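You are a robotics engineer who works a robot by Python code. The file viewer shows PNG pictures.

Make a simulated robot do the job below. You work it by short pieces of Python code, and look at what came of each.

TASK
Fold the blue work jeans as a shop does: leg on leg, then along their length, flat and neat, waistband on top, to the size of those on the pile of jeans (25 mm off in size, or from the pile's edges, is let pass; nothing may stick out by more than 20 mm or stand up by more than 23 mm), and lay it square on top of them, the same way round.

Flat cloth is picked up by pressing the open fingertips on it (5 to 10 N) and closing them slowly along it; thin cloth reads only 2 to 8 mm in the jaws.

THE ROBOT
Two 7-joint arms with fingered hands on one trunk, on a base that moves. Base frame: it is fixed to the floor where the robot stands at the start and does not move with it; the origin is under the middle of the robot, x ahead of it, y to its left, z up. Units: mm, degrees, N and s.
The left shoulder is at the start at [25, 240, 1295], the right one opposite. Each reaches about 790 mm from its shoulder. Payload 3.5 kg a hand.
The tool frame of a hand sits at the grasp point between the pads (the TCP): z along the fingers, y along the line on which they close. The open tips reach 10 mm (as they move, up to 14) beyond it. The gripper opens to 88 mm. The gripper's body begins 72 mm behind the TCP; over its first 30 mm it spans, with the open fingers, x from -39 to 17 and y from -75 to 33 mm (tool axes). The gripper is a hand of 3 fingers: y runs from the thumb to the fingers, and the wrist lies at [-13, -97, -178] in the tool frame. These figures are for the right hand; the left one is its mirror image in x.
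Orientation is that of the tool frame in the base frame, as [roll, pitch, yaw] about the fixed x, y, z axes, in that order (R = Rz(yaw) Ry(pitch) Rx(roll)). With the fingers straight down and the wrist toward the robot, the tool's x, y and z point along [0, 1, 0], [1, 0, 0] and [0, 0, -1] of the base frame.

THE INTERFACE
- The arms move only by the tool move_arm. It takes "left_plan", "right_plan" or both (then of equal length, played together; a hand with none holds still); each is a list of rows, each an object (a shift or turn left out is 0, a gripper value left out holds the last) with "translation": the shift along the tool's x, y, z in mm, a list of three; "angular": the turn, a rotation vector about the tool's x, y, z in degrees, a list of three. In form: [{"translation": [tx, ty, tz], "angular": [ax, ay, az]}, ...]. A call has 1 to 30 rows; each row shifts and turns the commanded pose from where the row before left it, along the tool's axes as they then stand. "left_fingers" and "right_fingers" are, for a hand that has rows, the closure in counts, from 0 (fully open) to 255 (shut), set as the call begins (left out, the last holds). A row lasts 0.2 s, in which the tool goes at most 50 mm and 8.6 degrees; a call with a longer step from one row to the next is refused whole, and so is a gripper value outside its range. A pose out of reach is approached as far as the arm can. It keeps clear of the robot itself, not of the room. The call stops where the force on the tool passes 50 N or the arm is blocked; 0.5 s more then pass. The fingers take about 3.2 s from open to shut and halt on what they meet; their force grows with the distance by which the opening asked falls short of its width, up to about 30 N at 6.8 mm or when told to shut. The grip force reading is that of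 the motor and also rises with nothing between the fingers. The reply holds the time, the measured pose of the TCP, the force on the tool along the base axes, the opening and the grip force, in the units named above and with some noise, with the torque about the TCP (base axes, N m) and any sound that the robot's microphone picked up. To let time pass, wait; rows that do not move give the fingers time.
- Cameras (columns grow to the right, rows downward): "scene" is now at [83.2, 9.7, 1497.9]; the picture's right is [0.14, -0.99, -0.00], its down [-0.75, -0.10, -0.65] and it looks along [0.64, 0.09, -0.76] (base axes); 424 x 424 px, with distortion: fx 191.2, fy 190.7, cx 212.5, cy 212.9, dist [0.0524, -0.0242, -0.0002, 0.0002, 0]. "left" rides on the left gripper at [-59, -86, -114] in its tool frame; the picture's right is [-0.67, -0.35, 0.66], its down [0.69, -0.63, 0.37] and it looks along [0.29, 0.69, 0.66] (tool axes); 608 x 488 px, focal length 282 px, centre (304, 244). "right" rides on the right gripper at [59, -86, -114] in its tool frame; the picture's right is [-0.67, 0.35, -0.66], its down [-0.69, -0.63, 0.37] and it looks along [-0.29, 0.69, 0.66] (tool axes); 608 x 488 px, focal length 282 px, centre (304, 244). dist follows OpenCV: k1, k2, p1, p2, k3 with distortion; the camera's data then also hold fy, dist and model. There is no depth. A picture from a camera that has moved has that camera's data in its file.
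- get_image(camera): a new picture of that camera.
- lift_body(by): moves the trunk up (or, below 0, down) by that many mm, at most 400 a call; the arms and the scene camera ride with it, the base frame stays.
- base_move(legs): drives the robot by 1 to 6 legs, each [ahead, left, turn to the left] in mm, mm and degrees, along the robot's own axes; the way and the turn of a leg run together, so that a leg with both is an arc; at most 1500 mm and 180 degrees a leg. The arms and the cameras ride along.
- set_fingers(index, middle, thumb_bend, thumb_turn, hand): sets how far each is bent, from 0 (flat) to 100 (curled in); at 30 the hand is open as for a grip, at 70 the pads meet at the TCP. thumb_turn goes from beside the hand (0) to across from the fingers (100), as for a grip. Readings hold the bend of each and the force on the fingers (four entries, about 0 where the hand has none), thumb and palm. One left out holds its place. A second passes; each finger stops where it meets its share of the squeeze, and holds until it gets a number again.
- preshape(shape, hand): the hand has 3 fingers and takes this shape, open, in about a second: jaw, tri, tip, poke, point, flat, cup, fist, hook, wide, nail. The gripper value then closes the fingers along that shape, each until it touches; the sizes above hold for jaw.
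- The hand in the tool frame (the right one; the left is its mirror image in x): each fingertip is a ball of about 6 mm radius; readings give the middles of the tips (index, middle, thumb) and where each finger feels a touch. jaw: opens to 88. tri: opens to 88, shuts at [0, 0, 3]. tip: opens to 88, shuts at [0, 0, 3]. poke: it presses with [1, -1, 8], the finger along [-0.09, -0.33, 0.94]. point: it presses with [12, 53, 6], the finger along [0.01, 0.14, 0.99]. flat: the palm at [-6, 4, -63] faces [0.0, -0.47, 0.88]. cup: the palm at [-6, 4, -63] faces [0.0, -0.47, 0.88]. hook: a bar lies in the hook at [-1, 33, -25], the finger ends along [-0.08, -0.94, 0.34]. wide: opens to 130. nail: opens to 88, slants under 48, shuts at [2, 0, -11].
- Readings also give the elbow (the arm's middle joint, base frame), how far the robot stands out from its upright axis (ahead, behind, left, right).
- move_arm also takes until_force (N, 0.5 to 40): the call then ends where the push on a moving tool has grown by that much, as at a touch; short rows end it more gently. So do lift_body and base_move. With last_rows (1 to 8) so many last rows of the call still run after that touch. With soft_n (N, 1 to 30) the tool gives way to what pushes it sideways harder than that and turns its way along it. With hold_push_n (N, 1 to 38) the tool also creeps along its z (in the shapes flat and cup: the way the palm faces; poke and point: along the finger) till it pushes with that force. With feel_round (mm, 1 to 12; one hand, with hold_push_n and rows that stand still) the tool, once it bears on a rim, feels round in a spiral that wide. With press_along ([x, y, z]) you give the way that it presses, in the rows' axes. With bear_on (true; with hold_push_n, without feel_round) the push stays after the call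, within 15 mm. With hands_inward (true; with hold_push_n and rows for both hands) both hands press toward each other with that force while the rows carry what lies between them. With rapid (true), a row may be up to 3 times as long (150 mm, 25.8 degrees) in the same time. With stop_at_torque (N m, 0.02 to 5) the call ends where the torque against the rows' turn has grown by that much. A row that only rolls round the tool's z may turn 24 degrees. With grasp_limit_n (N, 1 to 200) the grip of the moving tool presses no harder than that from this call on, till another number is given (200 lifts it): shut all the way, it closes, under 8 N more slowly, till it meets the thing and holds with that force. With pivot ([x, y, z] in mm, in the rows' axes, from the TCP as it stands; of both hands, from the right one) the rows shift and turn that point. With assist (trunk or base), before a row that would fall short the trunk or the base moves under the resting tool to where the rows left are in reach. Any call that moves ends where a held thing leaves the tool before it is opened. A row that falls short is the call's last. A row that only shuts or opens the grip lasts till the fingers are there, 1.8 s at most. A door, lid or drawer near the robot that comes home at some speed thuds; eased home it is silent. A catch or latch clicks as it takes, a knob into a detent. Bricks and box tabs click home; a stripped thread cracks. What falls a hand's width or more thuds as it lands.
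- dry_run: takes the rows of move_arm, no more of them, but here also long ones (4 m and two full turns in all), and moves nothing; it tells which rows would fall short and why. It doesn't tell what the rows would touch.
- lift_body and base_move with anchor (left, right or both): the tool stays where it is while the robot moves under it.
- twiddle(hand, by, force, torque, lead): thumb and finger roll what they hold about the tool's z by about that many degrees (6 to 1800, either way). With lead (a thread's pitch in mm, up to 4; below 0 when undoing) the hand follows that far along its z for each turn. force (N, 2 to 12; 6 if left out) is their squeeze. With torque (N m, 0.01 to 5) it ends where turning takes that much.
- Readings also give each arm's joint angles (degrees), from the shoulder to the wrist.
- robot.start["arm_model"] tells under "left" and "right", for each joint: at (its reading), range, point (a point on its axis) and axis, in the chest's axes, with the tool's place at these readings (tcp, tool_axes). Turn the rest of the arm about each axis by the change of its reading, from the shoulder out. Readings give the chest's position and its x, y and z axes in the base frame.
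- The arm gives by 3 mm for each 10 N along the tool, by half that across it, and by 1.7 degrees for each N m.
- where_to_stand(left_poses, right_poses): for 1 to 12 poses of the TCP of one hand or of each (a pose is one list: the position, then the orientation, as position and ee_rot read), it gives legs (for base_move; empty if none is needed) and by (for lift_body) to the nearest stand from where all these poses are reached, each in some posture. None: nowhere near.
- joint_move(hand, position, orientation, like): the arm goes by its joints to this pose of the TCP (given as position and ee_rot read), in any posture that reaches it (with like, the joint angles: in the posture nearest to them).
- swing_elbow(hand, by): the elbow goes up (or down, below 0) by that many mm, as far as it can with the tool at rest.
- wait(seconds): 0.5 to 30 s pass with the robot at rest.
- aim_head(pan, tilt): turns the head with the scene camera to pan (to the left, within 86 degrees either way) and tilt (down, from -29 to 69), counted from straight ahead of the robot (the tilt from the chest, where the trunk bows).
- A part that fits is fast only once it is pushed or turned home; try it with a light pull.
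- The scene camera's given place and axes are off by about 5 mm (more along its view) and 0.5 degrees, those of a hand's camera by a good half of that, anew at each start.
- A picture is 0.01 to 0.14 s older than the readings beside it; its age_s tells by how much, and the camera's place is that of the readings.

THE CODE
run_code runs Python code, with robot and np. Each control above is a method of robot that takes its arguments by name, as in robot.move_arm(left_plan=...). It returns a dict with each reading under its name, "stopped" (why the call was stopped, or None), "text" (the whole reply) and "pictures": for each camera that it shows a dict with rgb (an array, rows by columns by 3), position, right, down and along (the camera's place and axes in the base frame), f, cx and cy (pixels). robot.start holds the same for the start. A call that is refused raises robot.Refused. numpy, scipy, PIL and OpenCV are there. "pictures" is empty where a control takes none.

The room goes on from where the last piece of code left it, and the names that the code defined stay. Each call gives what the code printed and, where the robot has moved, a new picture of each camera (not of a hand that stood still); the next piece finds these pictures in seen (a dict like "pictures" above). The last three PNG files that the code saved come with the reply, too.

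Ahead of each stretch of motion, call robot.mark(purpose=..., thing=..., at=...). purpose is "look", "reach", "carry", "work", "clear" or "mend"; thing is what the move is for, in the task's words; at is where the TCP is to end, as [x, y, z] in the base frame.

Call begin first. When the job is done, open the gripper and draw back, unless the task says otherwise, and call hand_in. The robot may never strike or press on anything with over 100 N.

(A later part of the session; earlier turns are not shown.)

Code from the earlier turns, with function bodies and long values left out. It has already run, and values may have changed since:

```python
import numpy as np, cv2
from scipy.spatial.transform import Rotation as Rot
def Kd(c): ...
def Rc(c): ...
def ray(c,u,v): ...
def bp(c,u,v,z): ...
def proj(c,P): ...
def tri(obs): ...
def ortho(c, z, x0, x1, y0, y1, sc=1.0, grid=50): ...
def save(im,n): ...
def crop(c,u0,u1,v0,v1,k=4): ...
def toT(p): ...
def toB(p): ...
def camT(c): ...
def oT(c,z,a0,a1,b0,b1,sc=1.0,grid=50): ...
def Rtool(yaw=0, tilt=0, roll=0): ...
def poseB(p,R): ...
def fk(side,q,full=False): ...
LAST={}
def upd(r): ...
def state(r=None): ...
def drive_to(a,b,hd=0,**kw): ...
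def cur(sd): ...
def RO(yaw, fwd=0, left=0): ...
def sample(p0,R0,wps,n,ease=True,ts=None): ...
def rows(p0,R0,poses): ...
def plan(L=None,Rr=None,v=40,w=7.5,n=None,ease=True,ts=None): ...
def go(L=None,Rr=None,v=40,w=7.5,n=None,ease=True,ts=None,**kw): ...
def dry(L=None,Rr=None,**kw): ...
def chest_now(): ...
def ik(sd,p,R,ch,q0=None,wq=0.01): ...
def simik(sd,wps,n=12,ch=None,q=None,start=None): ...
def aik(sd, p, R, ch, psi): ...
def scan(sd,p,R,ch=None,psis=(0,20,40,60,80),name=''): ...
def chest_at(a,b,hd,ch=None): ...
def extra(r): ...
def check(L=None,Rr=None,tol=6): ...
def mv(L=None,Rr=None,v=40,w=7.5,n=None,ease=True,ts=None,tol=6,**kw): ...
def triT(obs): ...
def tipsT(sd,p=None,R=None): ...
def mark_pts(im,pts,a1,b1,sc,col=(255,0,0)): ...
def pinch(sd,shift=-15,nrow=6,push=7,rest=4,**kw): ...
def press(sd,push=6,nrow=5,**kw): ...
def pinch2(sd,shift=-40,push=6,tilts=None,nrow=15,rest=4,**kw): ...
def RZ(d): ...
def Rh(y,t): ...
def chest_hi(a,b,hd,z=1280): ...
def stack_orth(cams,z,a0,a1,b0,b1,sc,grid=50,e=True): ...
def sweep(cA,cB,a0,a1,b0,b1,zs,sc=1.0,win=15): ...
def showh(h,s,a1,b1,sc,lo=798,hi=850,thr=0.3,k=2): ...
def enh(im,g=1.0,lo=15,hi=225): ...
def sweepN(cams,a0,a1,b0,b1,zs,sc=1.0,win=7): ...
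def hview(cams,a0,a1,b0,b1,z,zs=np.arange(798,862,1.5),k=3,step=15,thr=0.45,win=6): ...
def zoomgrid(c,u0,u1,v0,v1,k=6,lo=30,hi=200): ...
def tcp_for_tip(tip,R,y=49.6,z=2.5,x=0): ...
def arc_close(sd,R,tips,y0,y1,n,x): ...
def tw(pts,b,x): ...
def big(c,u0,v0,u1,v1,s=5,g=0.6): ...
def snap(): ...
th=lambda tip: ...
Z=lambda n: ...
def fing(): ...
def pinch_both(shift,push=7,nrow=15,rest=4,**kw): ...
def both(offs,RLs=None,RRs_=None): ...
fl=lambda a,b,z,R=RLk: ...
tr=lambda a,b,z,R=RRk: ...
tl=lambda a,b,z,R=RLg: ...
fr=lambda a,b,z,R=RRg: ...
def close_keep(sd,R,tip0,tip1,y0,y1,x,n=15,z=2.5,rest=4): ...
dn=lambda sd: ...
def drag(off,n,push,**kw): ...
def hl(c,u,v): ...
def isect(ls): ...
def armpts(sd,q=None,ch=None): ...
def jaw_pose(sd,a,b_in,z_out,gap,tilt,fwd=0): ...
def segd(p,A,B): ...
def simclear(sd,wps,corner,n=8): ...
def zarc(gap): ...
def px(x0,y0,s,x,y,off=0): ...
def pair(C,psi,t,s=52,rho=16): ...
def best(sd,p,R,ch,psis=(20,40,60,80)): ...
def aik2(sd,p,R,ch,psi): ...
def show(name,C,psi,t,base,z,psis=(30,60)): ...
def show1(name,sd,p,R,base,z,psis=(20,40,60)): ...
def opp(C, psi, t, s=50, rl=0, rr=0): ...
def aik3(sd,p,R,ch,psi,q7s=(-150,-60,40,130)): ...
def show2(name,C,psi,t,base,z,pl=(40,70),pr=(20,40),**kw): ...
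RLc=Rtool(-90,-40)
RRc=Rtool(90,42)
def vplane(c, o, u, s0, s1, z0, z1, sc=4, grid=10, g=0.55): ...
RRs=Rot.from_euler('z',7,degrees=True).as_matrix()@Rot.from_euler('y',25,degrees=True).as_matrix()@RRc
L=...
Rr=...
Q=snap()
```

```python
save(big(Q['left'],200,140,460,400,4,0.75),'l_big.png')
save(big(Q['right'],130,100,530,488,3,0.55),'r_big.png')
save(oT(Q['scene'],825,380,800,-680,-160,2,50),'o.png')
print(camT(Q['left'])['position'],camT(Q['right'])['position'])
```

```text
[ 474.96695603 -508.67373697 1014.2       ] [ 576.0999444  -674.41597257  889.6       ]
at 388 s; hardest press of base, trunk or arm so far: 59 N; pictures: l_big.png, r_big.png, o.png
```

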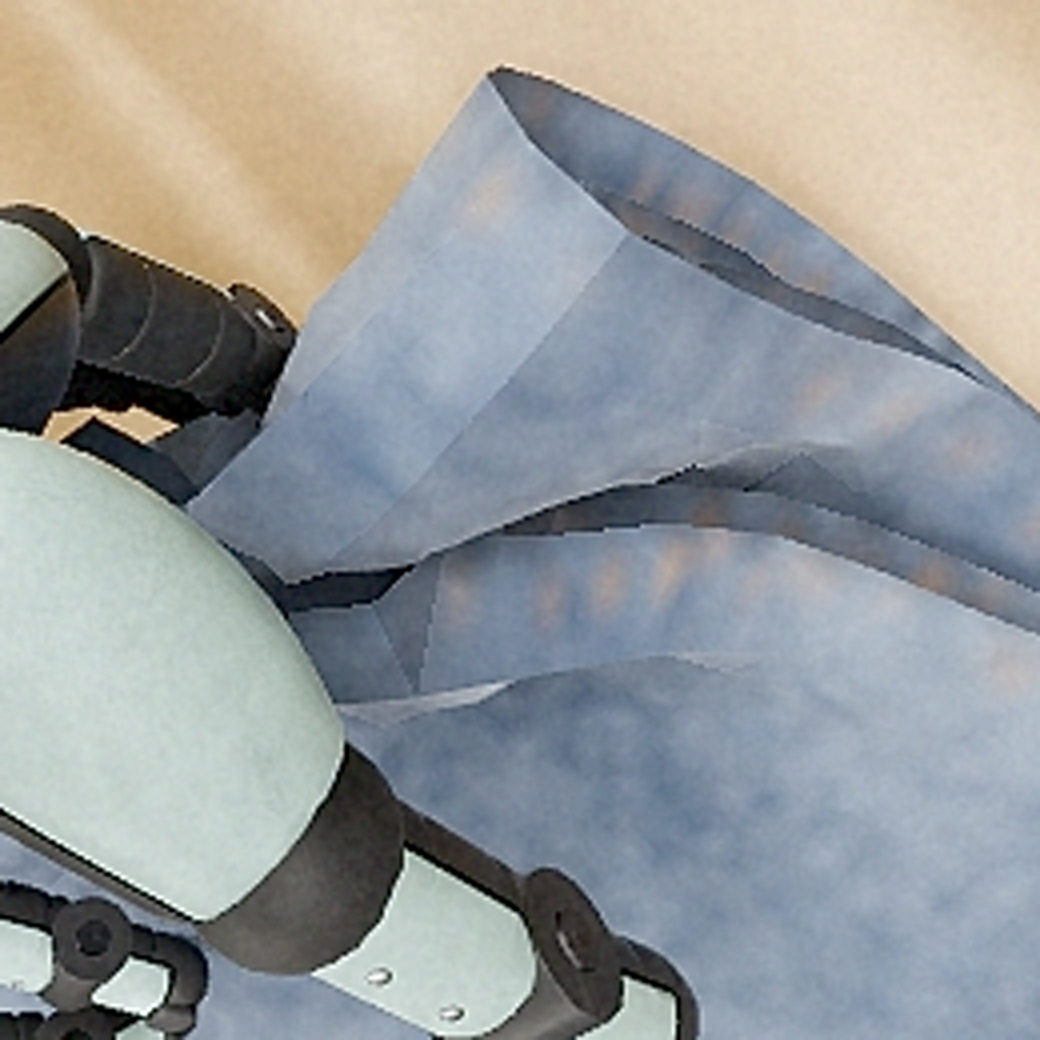

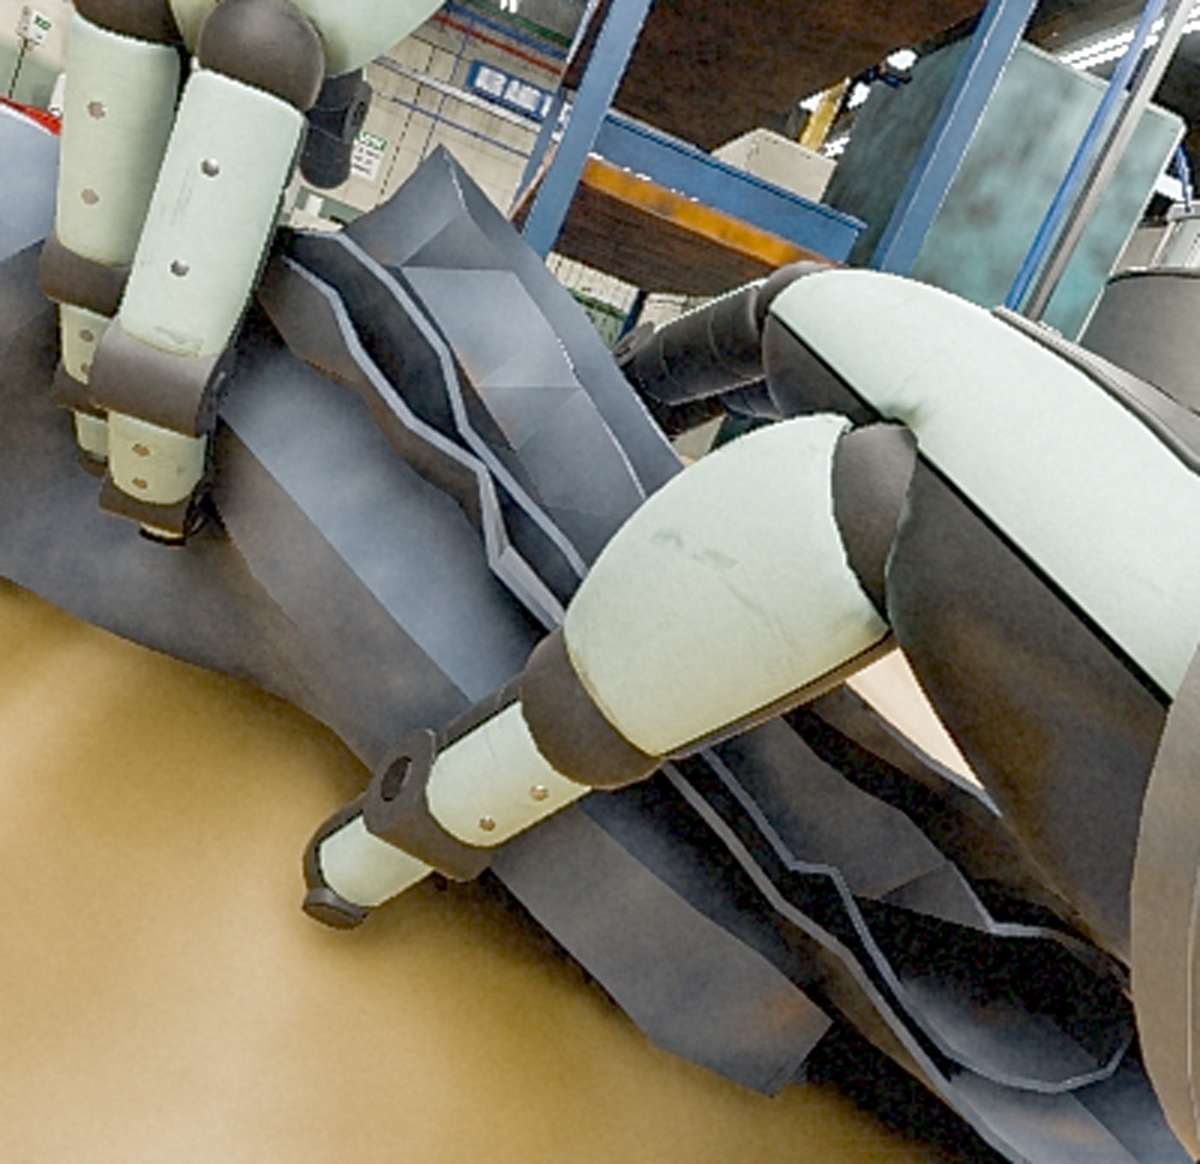

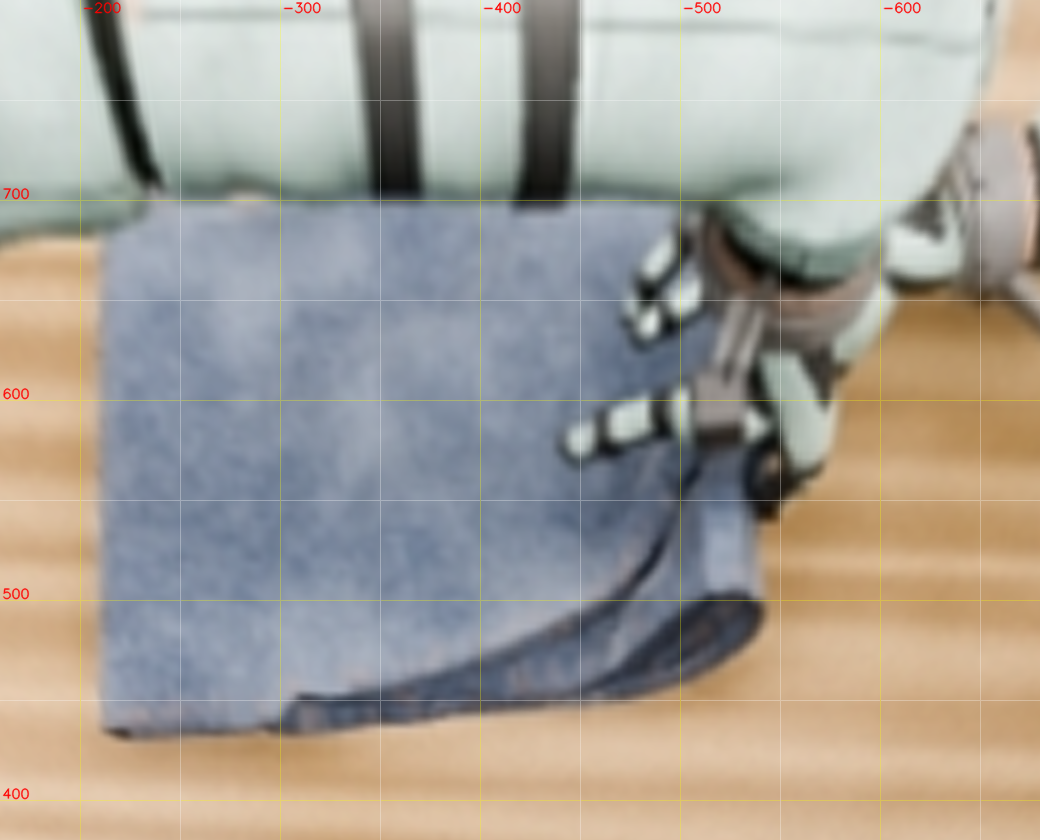

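```python
RRm=Rot.from_euler('z',3,degrees=True).as_matrix()@Rot.from_euler('y',12,degrees=True).as_matrix()@RRc
L=[fl(541,-539,839,RLc),fl(549,-543,840,RLc),fl(557,-546,840,RLc)]
Rr=[tr(603,-556,809,RRs),tr(622,-550,810,RRm),tr(640,-548,818,RRc)]
robot.mark(purpose='reach',thing='waistband end of the folded blue jeans',at=[float(x) for x in toB(Rr[-1][0])])
r=mv(L,Rr,n=10,ts=np.linspace(0,1,4))
print(np.round(tipsT('left'),1),np.round(tipsT('right'),1), LAST['left_finger forces'])
Q=snap()
save(big(Q['right'],0,60,480,460,2.5,0.55),'r_big.png')
save(big(Q['left'],130,100,530,480,3,0.75),'l_big.png')
```

```text
left T [ 553.4 -510.2  874.4] y [ 0.   -0.77 -0.64] z [ 0.    0.64 -0.77] F [1.1 0.5 0.7] open 78.2 grip 0.0 q [82.8, 10.9, -77.2, 75.2, 108.3, -103.9, 23.4] elb [ 489. -273. 1116.]
right T [ 639.7 -512.3  852. ] y [-0.    0.74  0.67] z [ 0.    0.67 -0.74] F [-0.8 -2.9 -1.9] open 86.1 grip 0.0 q [37.4, 18.9, -15.7, 63.9, 131.2, -89.3, -61.3] elb [ 371. -766.  949.]
t 390.6 base T [ 138.2 -461.5] -0.2 chest T [ 142.2 -458.7 1182. ] chest z ax [ 0.106 -0.002  0.994] out [570.0, 260.0, 300.0, 380.0] trunk [-258.0, 196.0] stopped None
[[ 548.9 -538.   846.7]
 [ 562.3 -546.3  839.8]
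 [ 553.9 -471.3  906. ]] [[ 634.2 -473.6  885. ]
 [ 649.6 -473.5  883.1]
 [ 640.2 -553.5  817.6]] [0.0, 0.1, 0.1, 0.0, 0.0, 0.0]
at 391 s; hardest press of base, trunk or arm so far: 59 N; pictures: scene, right, left, r_big.png, l_big.png
```

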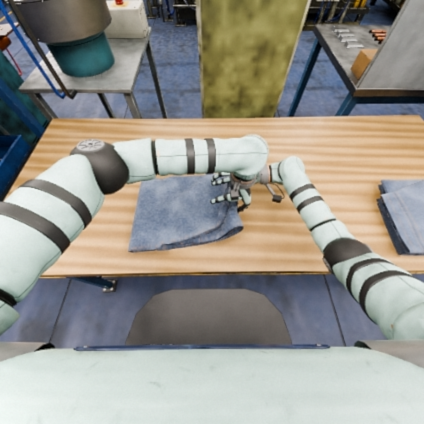

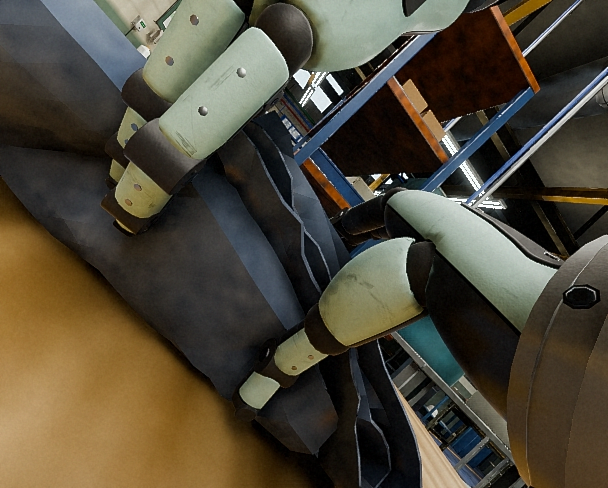

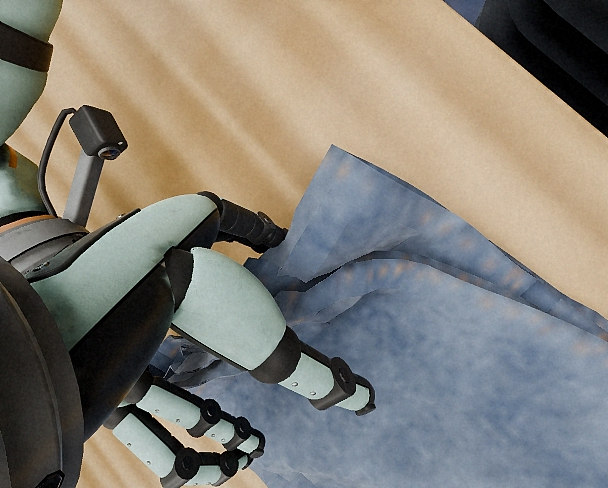

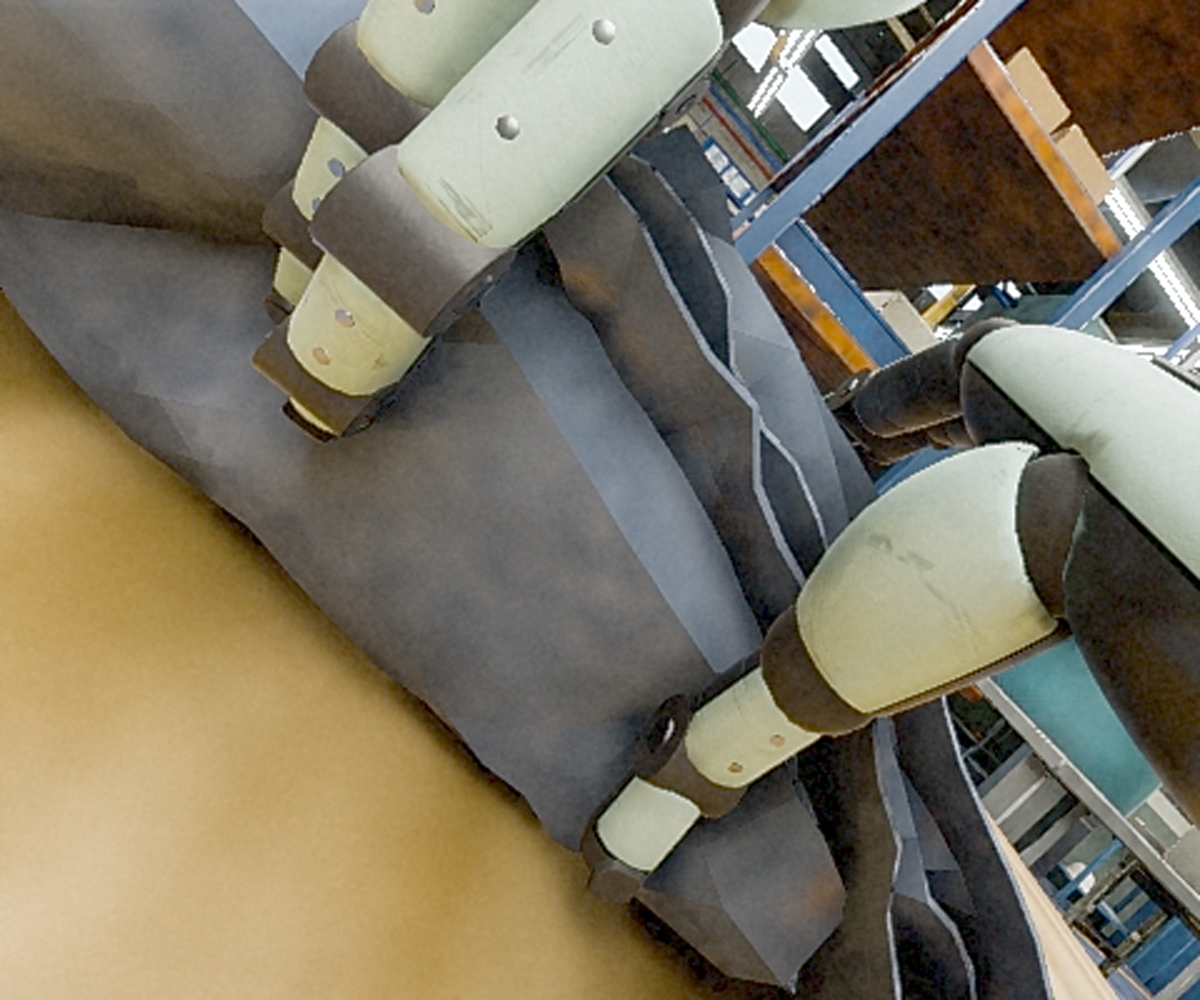

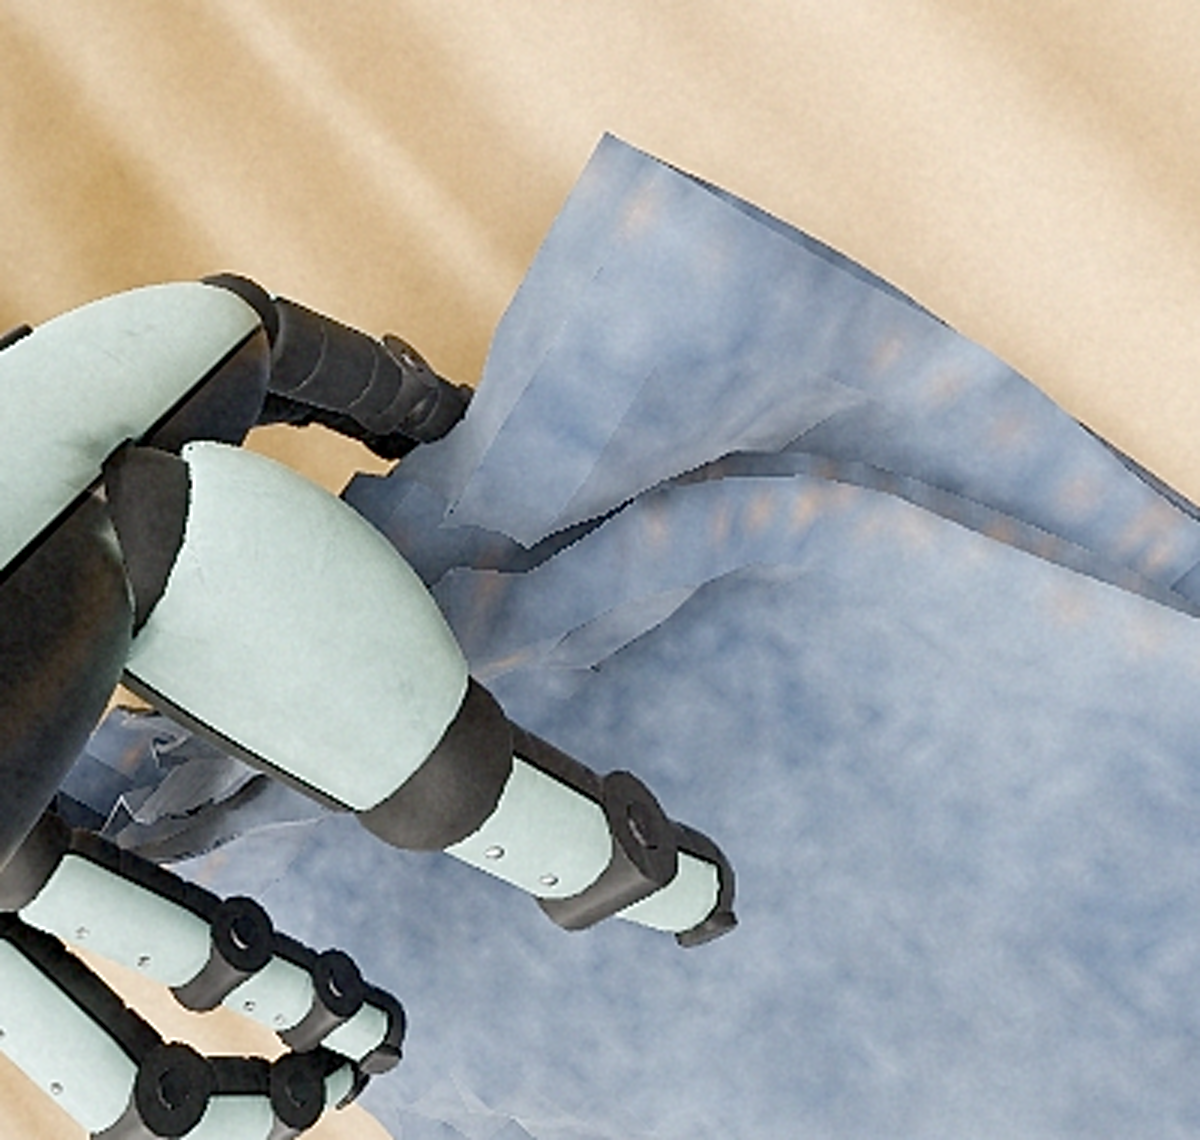

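```python
save(vplane(Q['right'],(0,-547),(1,0),480,740,790,930,sc=5),'vp.png')
save(oT(Q['left'],870,440,760,-620,-420,3.5,20),'o.png')
print(camT(Q['left'])['position'],camT(Q['right'])['position']); print(LAST['left_bend'],LAST['right_bend'],LAST['right_finger forces'])
```

```text
[ 493.74913388 -518.43692268 1016.3       ] [ 581.25753036 -652.59925176  878.2       ]
[39.0, 30.0, 36.0, 97.0] [30.0, 30.0, 6.0, 97.0] [0.1, 0.1, 0.0, 0.1, 0.0, 0.0]
at 391 s; hardest press of base, trunk or arm so far: 59 N; pictures: vp.png, o.png
```

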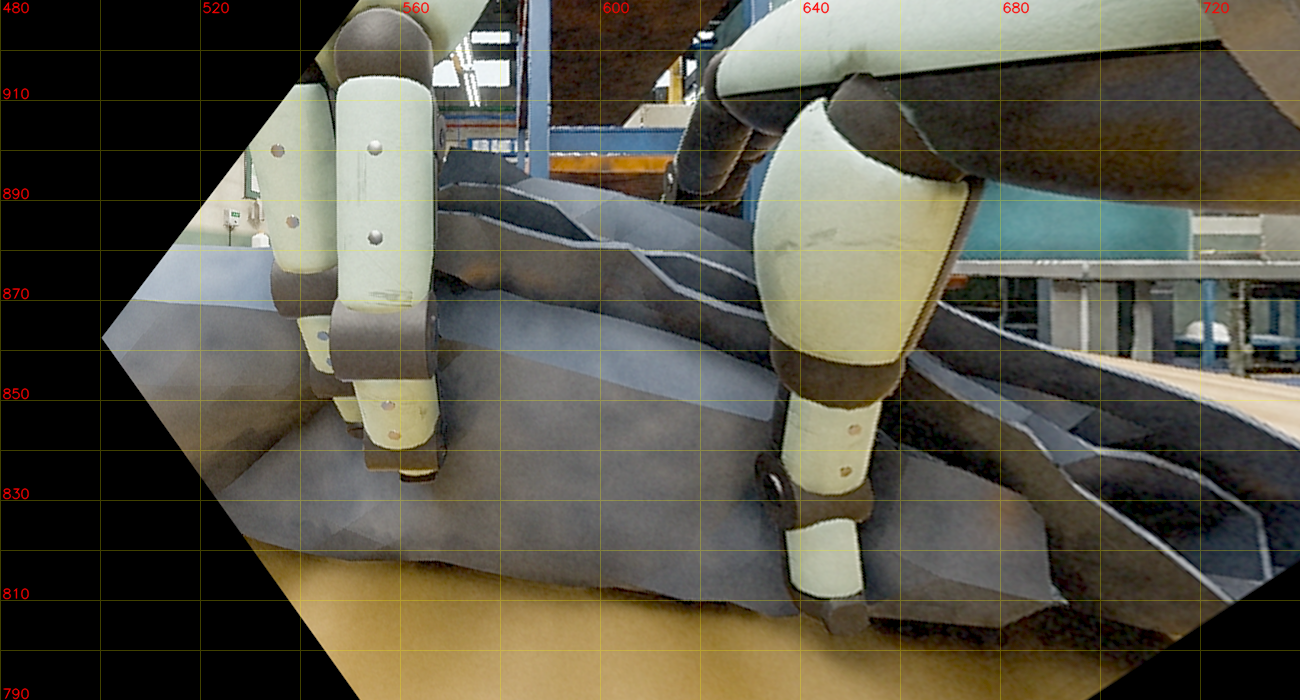

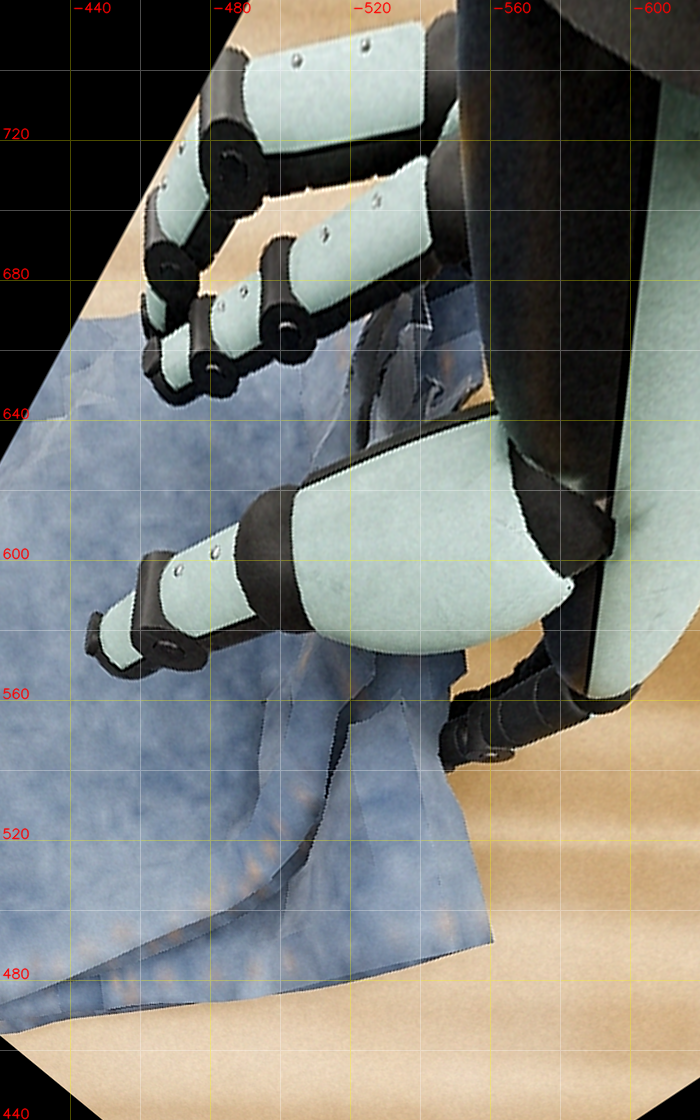

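```python
Rr=[tr(644,-561,812,RRc),tr(660,-563,811,RRc),tr(665,-551,816,RRc)]
robot.mark(purpose='reach',thing='waistband end of the folded blue jeans',at=[float(x) for x in toB(Rr[-1][0])])
r=mv(None,Rr,n=8,ts=np.linspace(0,1,4))
print(np.round(tipsT('left'),1),np.round(tipsT('right'),1), LAST['right_bend'])
Q=snap()
save(vplane(Q['right'],(0,-549),(1,0),480,740,790,930,sc=5),'vp.png')
save(oT(Q['left'],870,440,760,-620,-420,3.5,20),'o.png')
print(camT(Q['left'])['position'],camT(Q['right'])['position'])
```

```text
left T [ 553.3 -510.1  874.2] y [ 0.   -0.77 -0.64] z [ 0.    0.64 -0.77] F [1.2 0.5 0.6] open 78.1 grip 0.1 q [82.8, 10.9, -77.2, 75.3, 108.3, -103.9, 23.4] elb [ 489. -273. 1116.]
right T [ 666.  -514.7  850.4] y [-0.    0.75  0.67] z [-0.    0.67 -0.75] F [-0.4 -2.1 -1.6] open 86.9 grip 0.1 q [43.4, 17.7, -14.9, 53.1, 132.9, -92.2, -64.4] elb [ 397. -753.  968.]
t 393.0 base T [ 138.2 -461.5] -0.2 chest T [ 142.5 -458.6 1182. ] chest z ax [ 0.107 -0.002  0.994] out [600.0, 260.0, 300.0, 360.0] trunk [-258.0, 196.0] stopped None
[[ 548.5 -538.6  845.6]
 [ 562.2 -546.2  839.6]
 [ 553.8 -471.2  905.8]] [[ 660.6 -475.9  883.1]
 [ 675.9 -475.7  881.2]
 [ 665.5 -557.8  814.4]] [30.0, 30.0, 14.0, 97.0]
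[ 493.65097116 -518.41784178 1016.2       ] [ 607.66859139 -655.08437856  877.6       ]
at 393 s; hardest press of base, trunk or arm so far: 59 N; pictures: scene, right, vp.png, o.png
```

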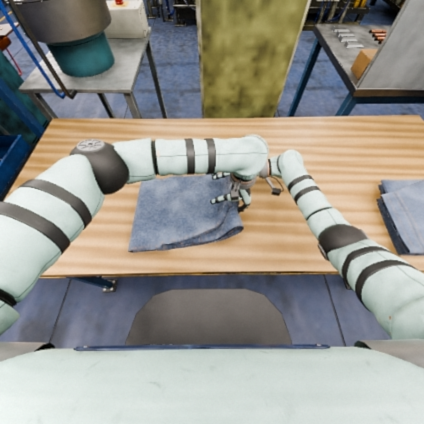

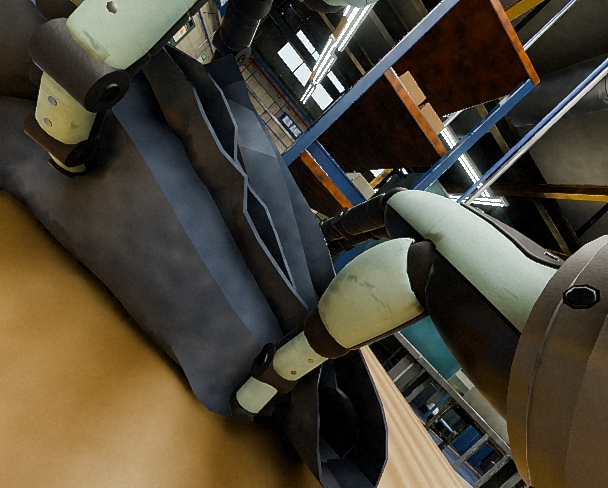

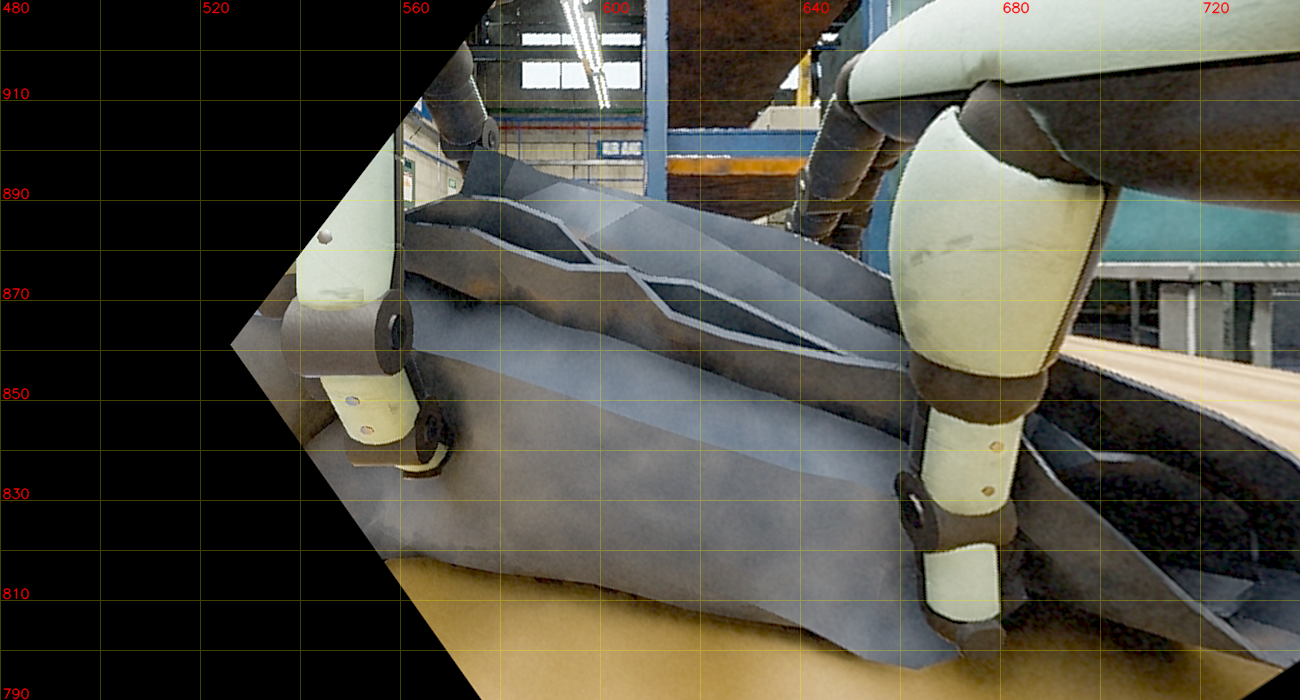

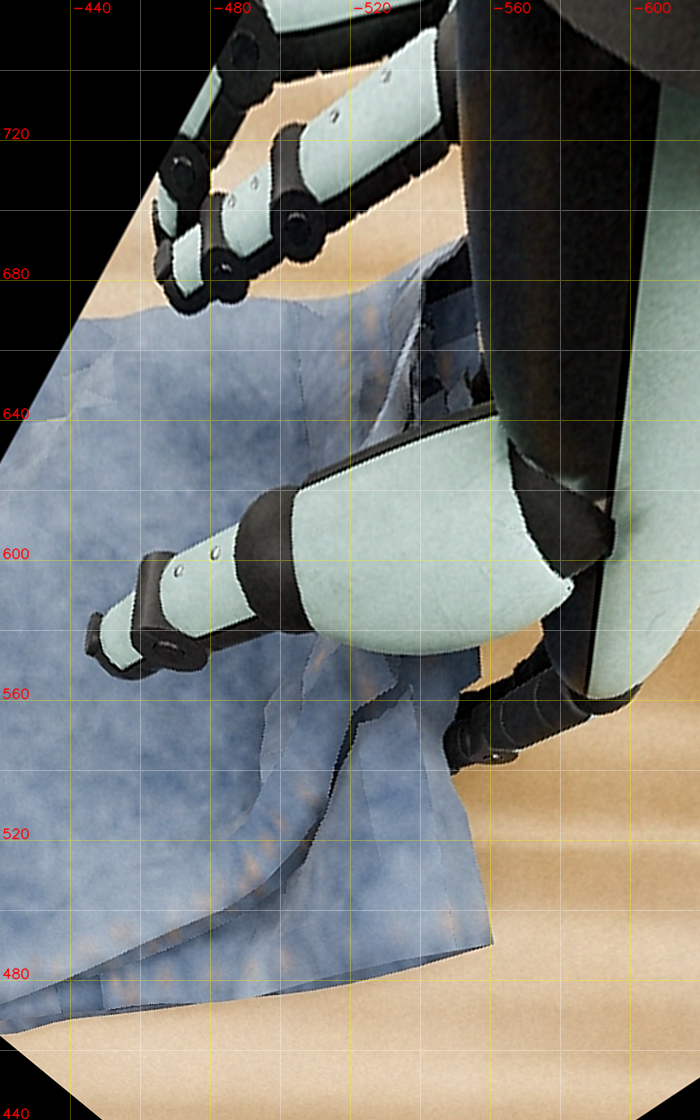

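```python
Rr=[tr(657,-557,811,RRc),tr(649,-553,810,RRc),tr(646,-542,816,RRc)]
robot.mark(purpose='reach',thing='waistband end of the folded blue jeans',at=[float(x) for x in toB(Rr[-1][0])])
r=mv(None,Rr,n=7,ts=np.linspace(0,1,4))
print(np.round(tipsT('left'),1),np.round(tipsT('right'),1), LAST['right_bend'])
Q=snap()
save(vplane(Q['right'],(0,-546),(1,0),480,740,790,930,sc=5),'vp.png')
save(oT(Q['left'],870,440,760,-620,-420,3.5,20),'o.png')
print(camT(Q['left'])['position'],camT(Q['right'])['position'])
```

```text
left T [ 553.4 -510.2  874.2] y [ 0.   -0.77 -0.64] z [ 0.    0.64 -0.77] F [1.1 0.5 0.7] open 77.4 grip 0.1 q [82.8, 10.9, -77.2, 75.3, 108.3, -103.9, 23.4] elb [ 489. -273. 1116.]
right T [ 646.3 -506.3  850.5] y [-0.    0.75  0.67] z [-0.    0.67 -0.75] F [ 0.3 -2.7 -2. ] open 86.1 grip 0.1 q [39.0, 17.9, -15.7, 61.4, 130.5, -89.3, -61.9] elb [ 377. -758.  953.]
t 395.1 base T [ 138.2 -461.5] -0.2 chest T [ 142.5 -458.7 1182. ] chest z ax [ 0.107 -0.002  0.994] out [580.0, 260.0, 300.0, 370.0] trunk [-258.0, 196.0] stopped None
[[ 548.7 -539.2  845.1]
 [ 562.3 -546.3  839.6]
 [ 553.9 -471.3  905.8]] [[ 640.8 -467.4  883.2]
 [ 656.1 -467.3  881.3]
 [ 646.2 -548.5  814.9]] [30.0, 30.0, 13.0, 97.0]
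[ 493.74913388 -518.43692268 1016.2       ] [ 588.10938646 -646.69822913  877.8       ]
at 395 s; hardest press of base, trunk or arm so far: 59 N; pictures: scene, right, vp.png, o.png
```

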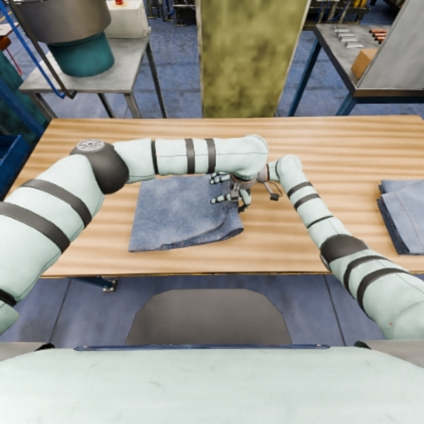

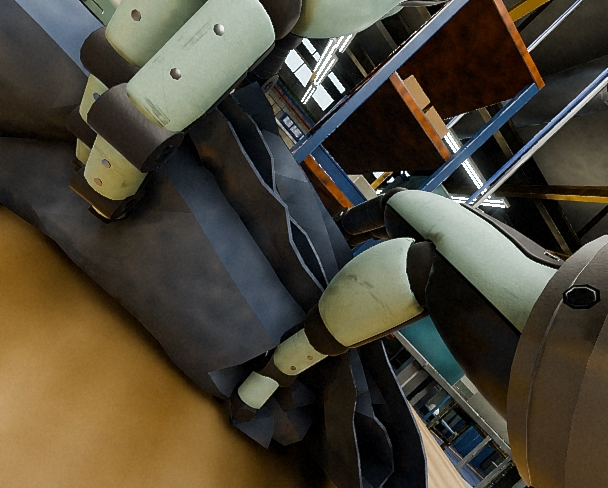

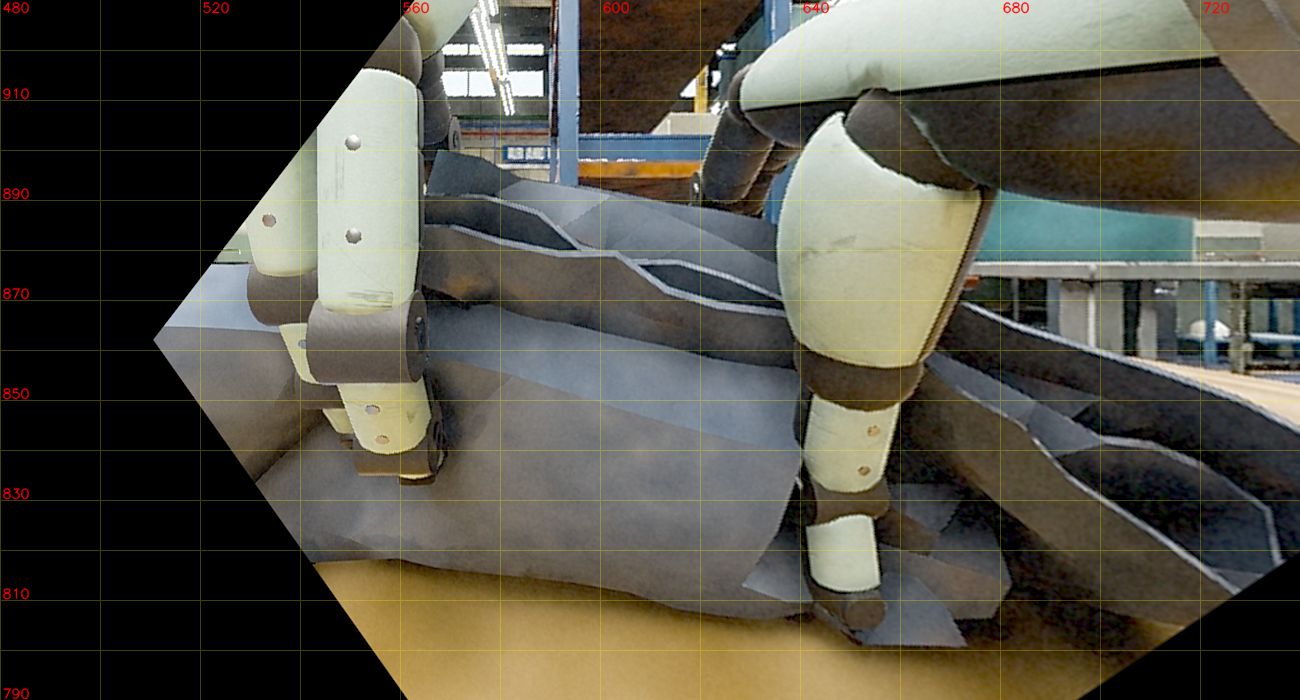

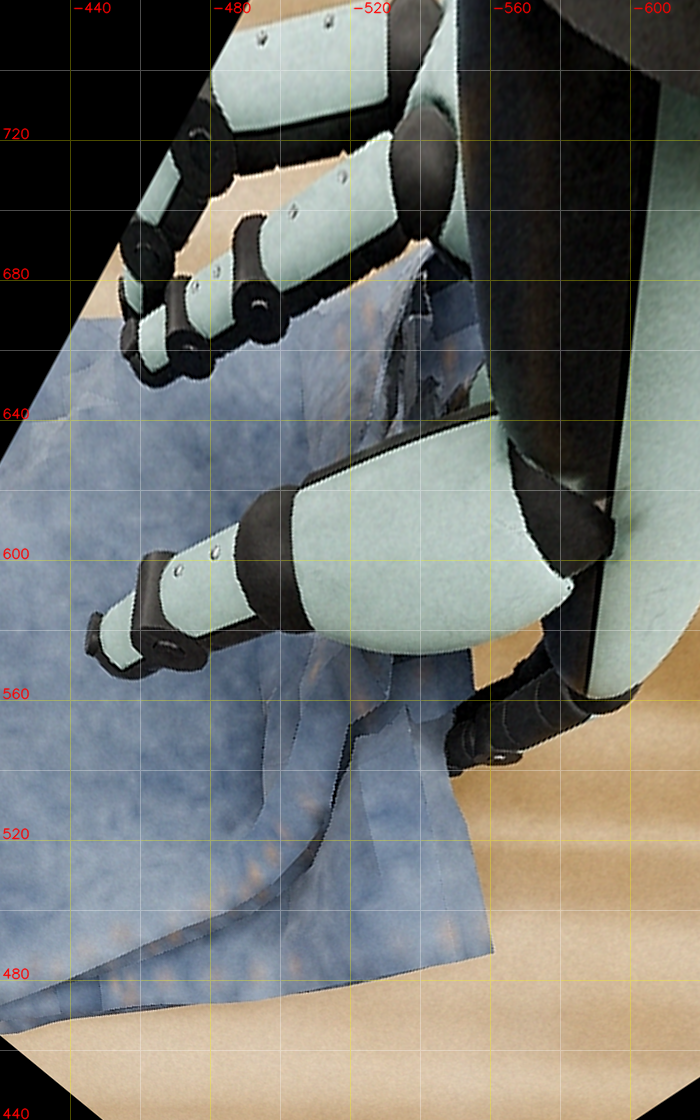

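```python
save(big(Q['right'],170,290,400,488,5,0.45),'r_big.png')
```

```text
at 395 s; hardest press of base, trunk or arm so far: 59 N; pictures: r_big.png
```

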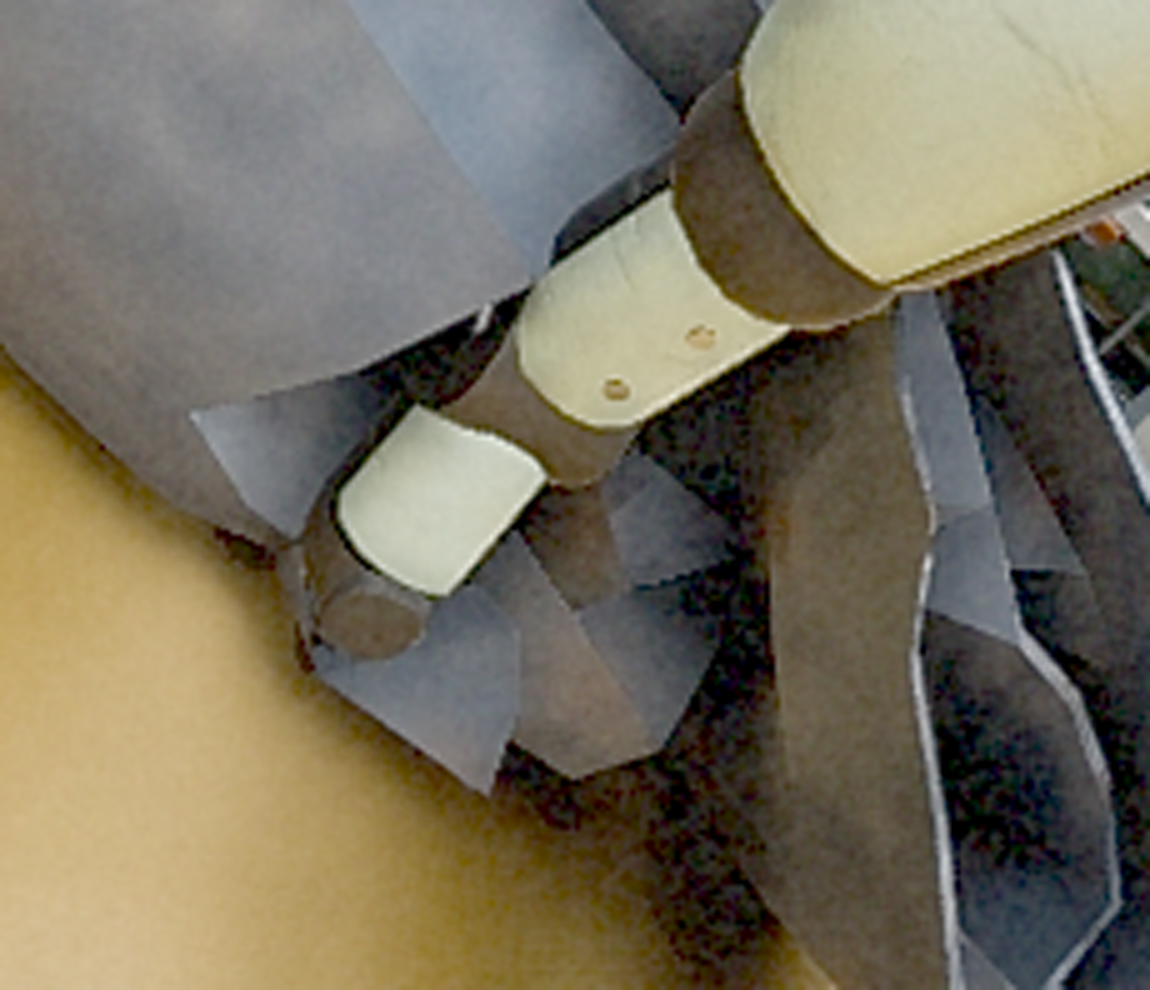

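```python
Rr=[tr(656,-547,814,RRc),tr(661,-562,811,RRc),tr(652,-582,810,RRc),tr(630,-584,809,RRc)]
robot.mark(purpose='mend',thing='far corner of the folded blue jeans',at=[float(x) for x in toB(Rr[-1][0])])
r=mv(None,Rr,n=9)
print(np.round(tipsT('left'),1),np.round(tipsT('right'),1), LAST['right_bend'])
Q=snap()
save(vplane(Q['right'],(0,-560),(1,0),480,740,790,930,sc=5),'vp.png')
save(big(Q['right'],100,150,500,488,3,0.5),'r_big.png')
print(camT(Q['left'])['position'],camT(Q['right'])['position'])
```

```text
left T [ 553.4 -510.1  874.2] y [ 0.   -0.77 -0.64] z [ 0.    0.64 -0.77] F [1.3 0.4 0.5] open 77.8 grip 0.1 q [82.8, 10.9, -77.2, 75.3, 108.3, -103.8, 23.4] elb [ 489. -273. 1116.]
right T [ 630.2 -546.6  843.8] y [0.01 0.74 0.67] z [ 0.01  0.67 -0.74] F [ 0.2 -1.3 -0.5] open 83.4 grip 0.1 q [34.3, 21.6, -13.6, 65.3, 133.9, -92.7, -61.3] elb [ 356. -783.  945.]
t 397.7 base T [ 138.2 -461.5] -0.2 chest T [ 142.4 -458.7 1182. ] chest z ax [ 0.107 -0.002  0.994] out [560.0, 260.0, 300.0, 390.0] trunk [-258.0, 196.0] stopped None
[[ 548.6 -537.2  846.8]
 [ 562.3 -546.2  839.6]
 [ 553.9 -471.2  905.8]] [[ 625.1 -508.   876.9]
 [ 640.4 -508.   875. ]
 [ 630.1 -584.1  809.1]] [30.0, 30.0, 34.0, 96.0]
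[ 493.8663775  -518.35784086 1016.1       ] [ 570.18373232 -686.50929447  869.8       ]
at 398 s; hardest press of base, trunk or arm so far: 59 N; pictures: scene, right, vp.png, r_big.png
```

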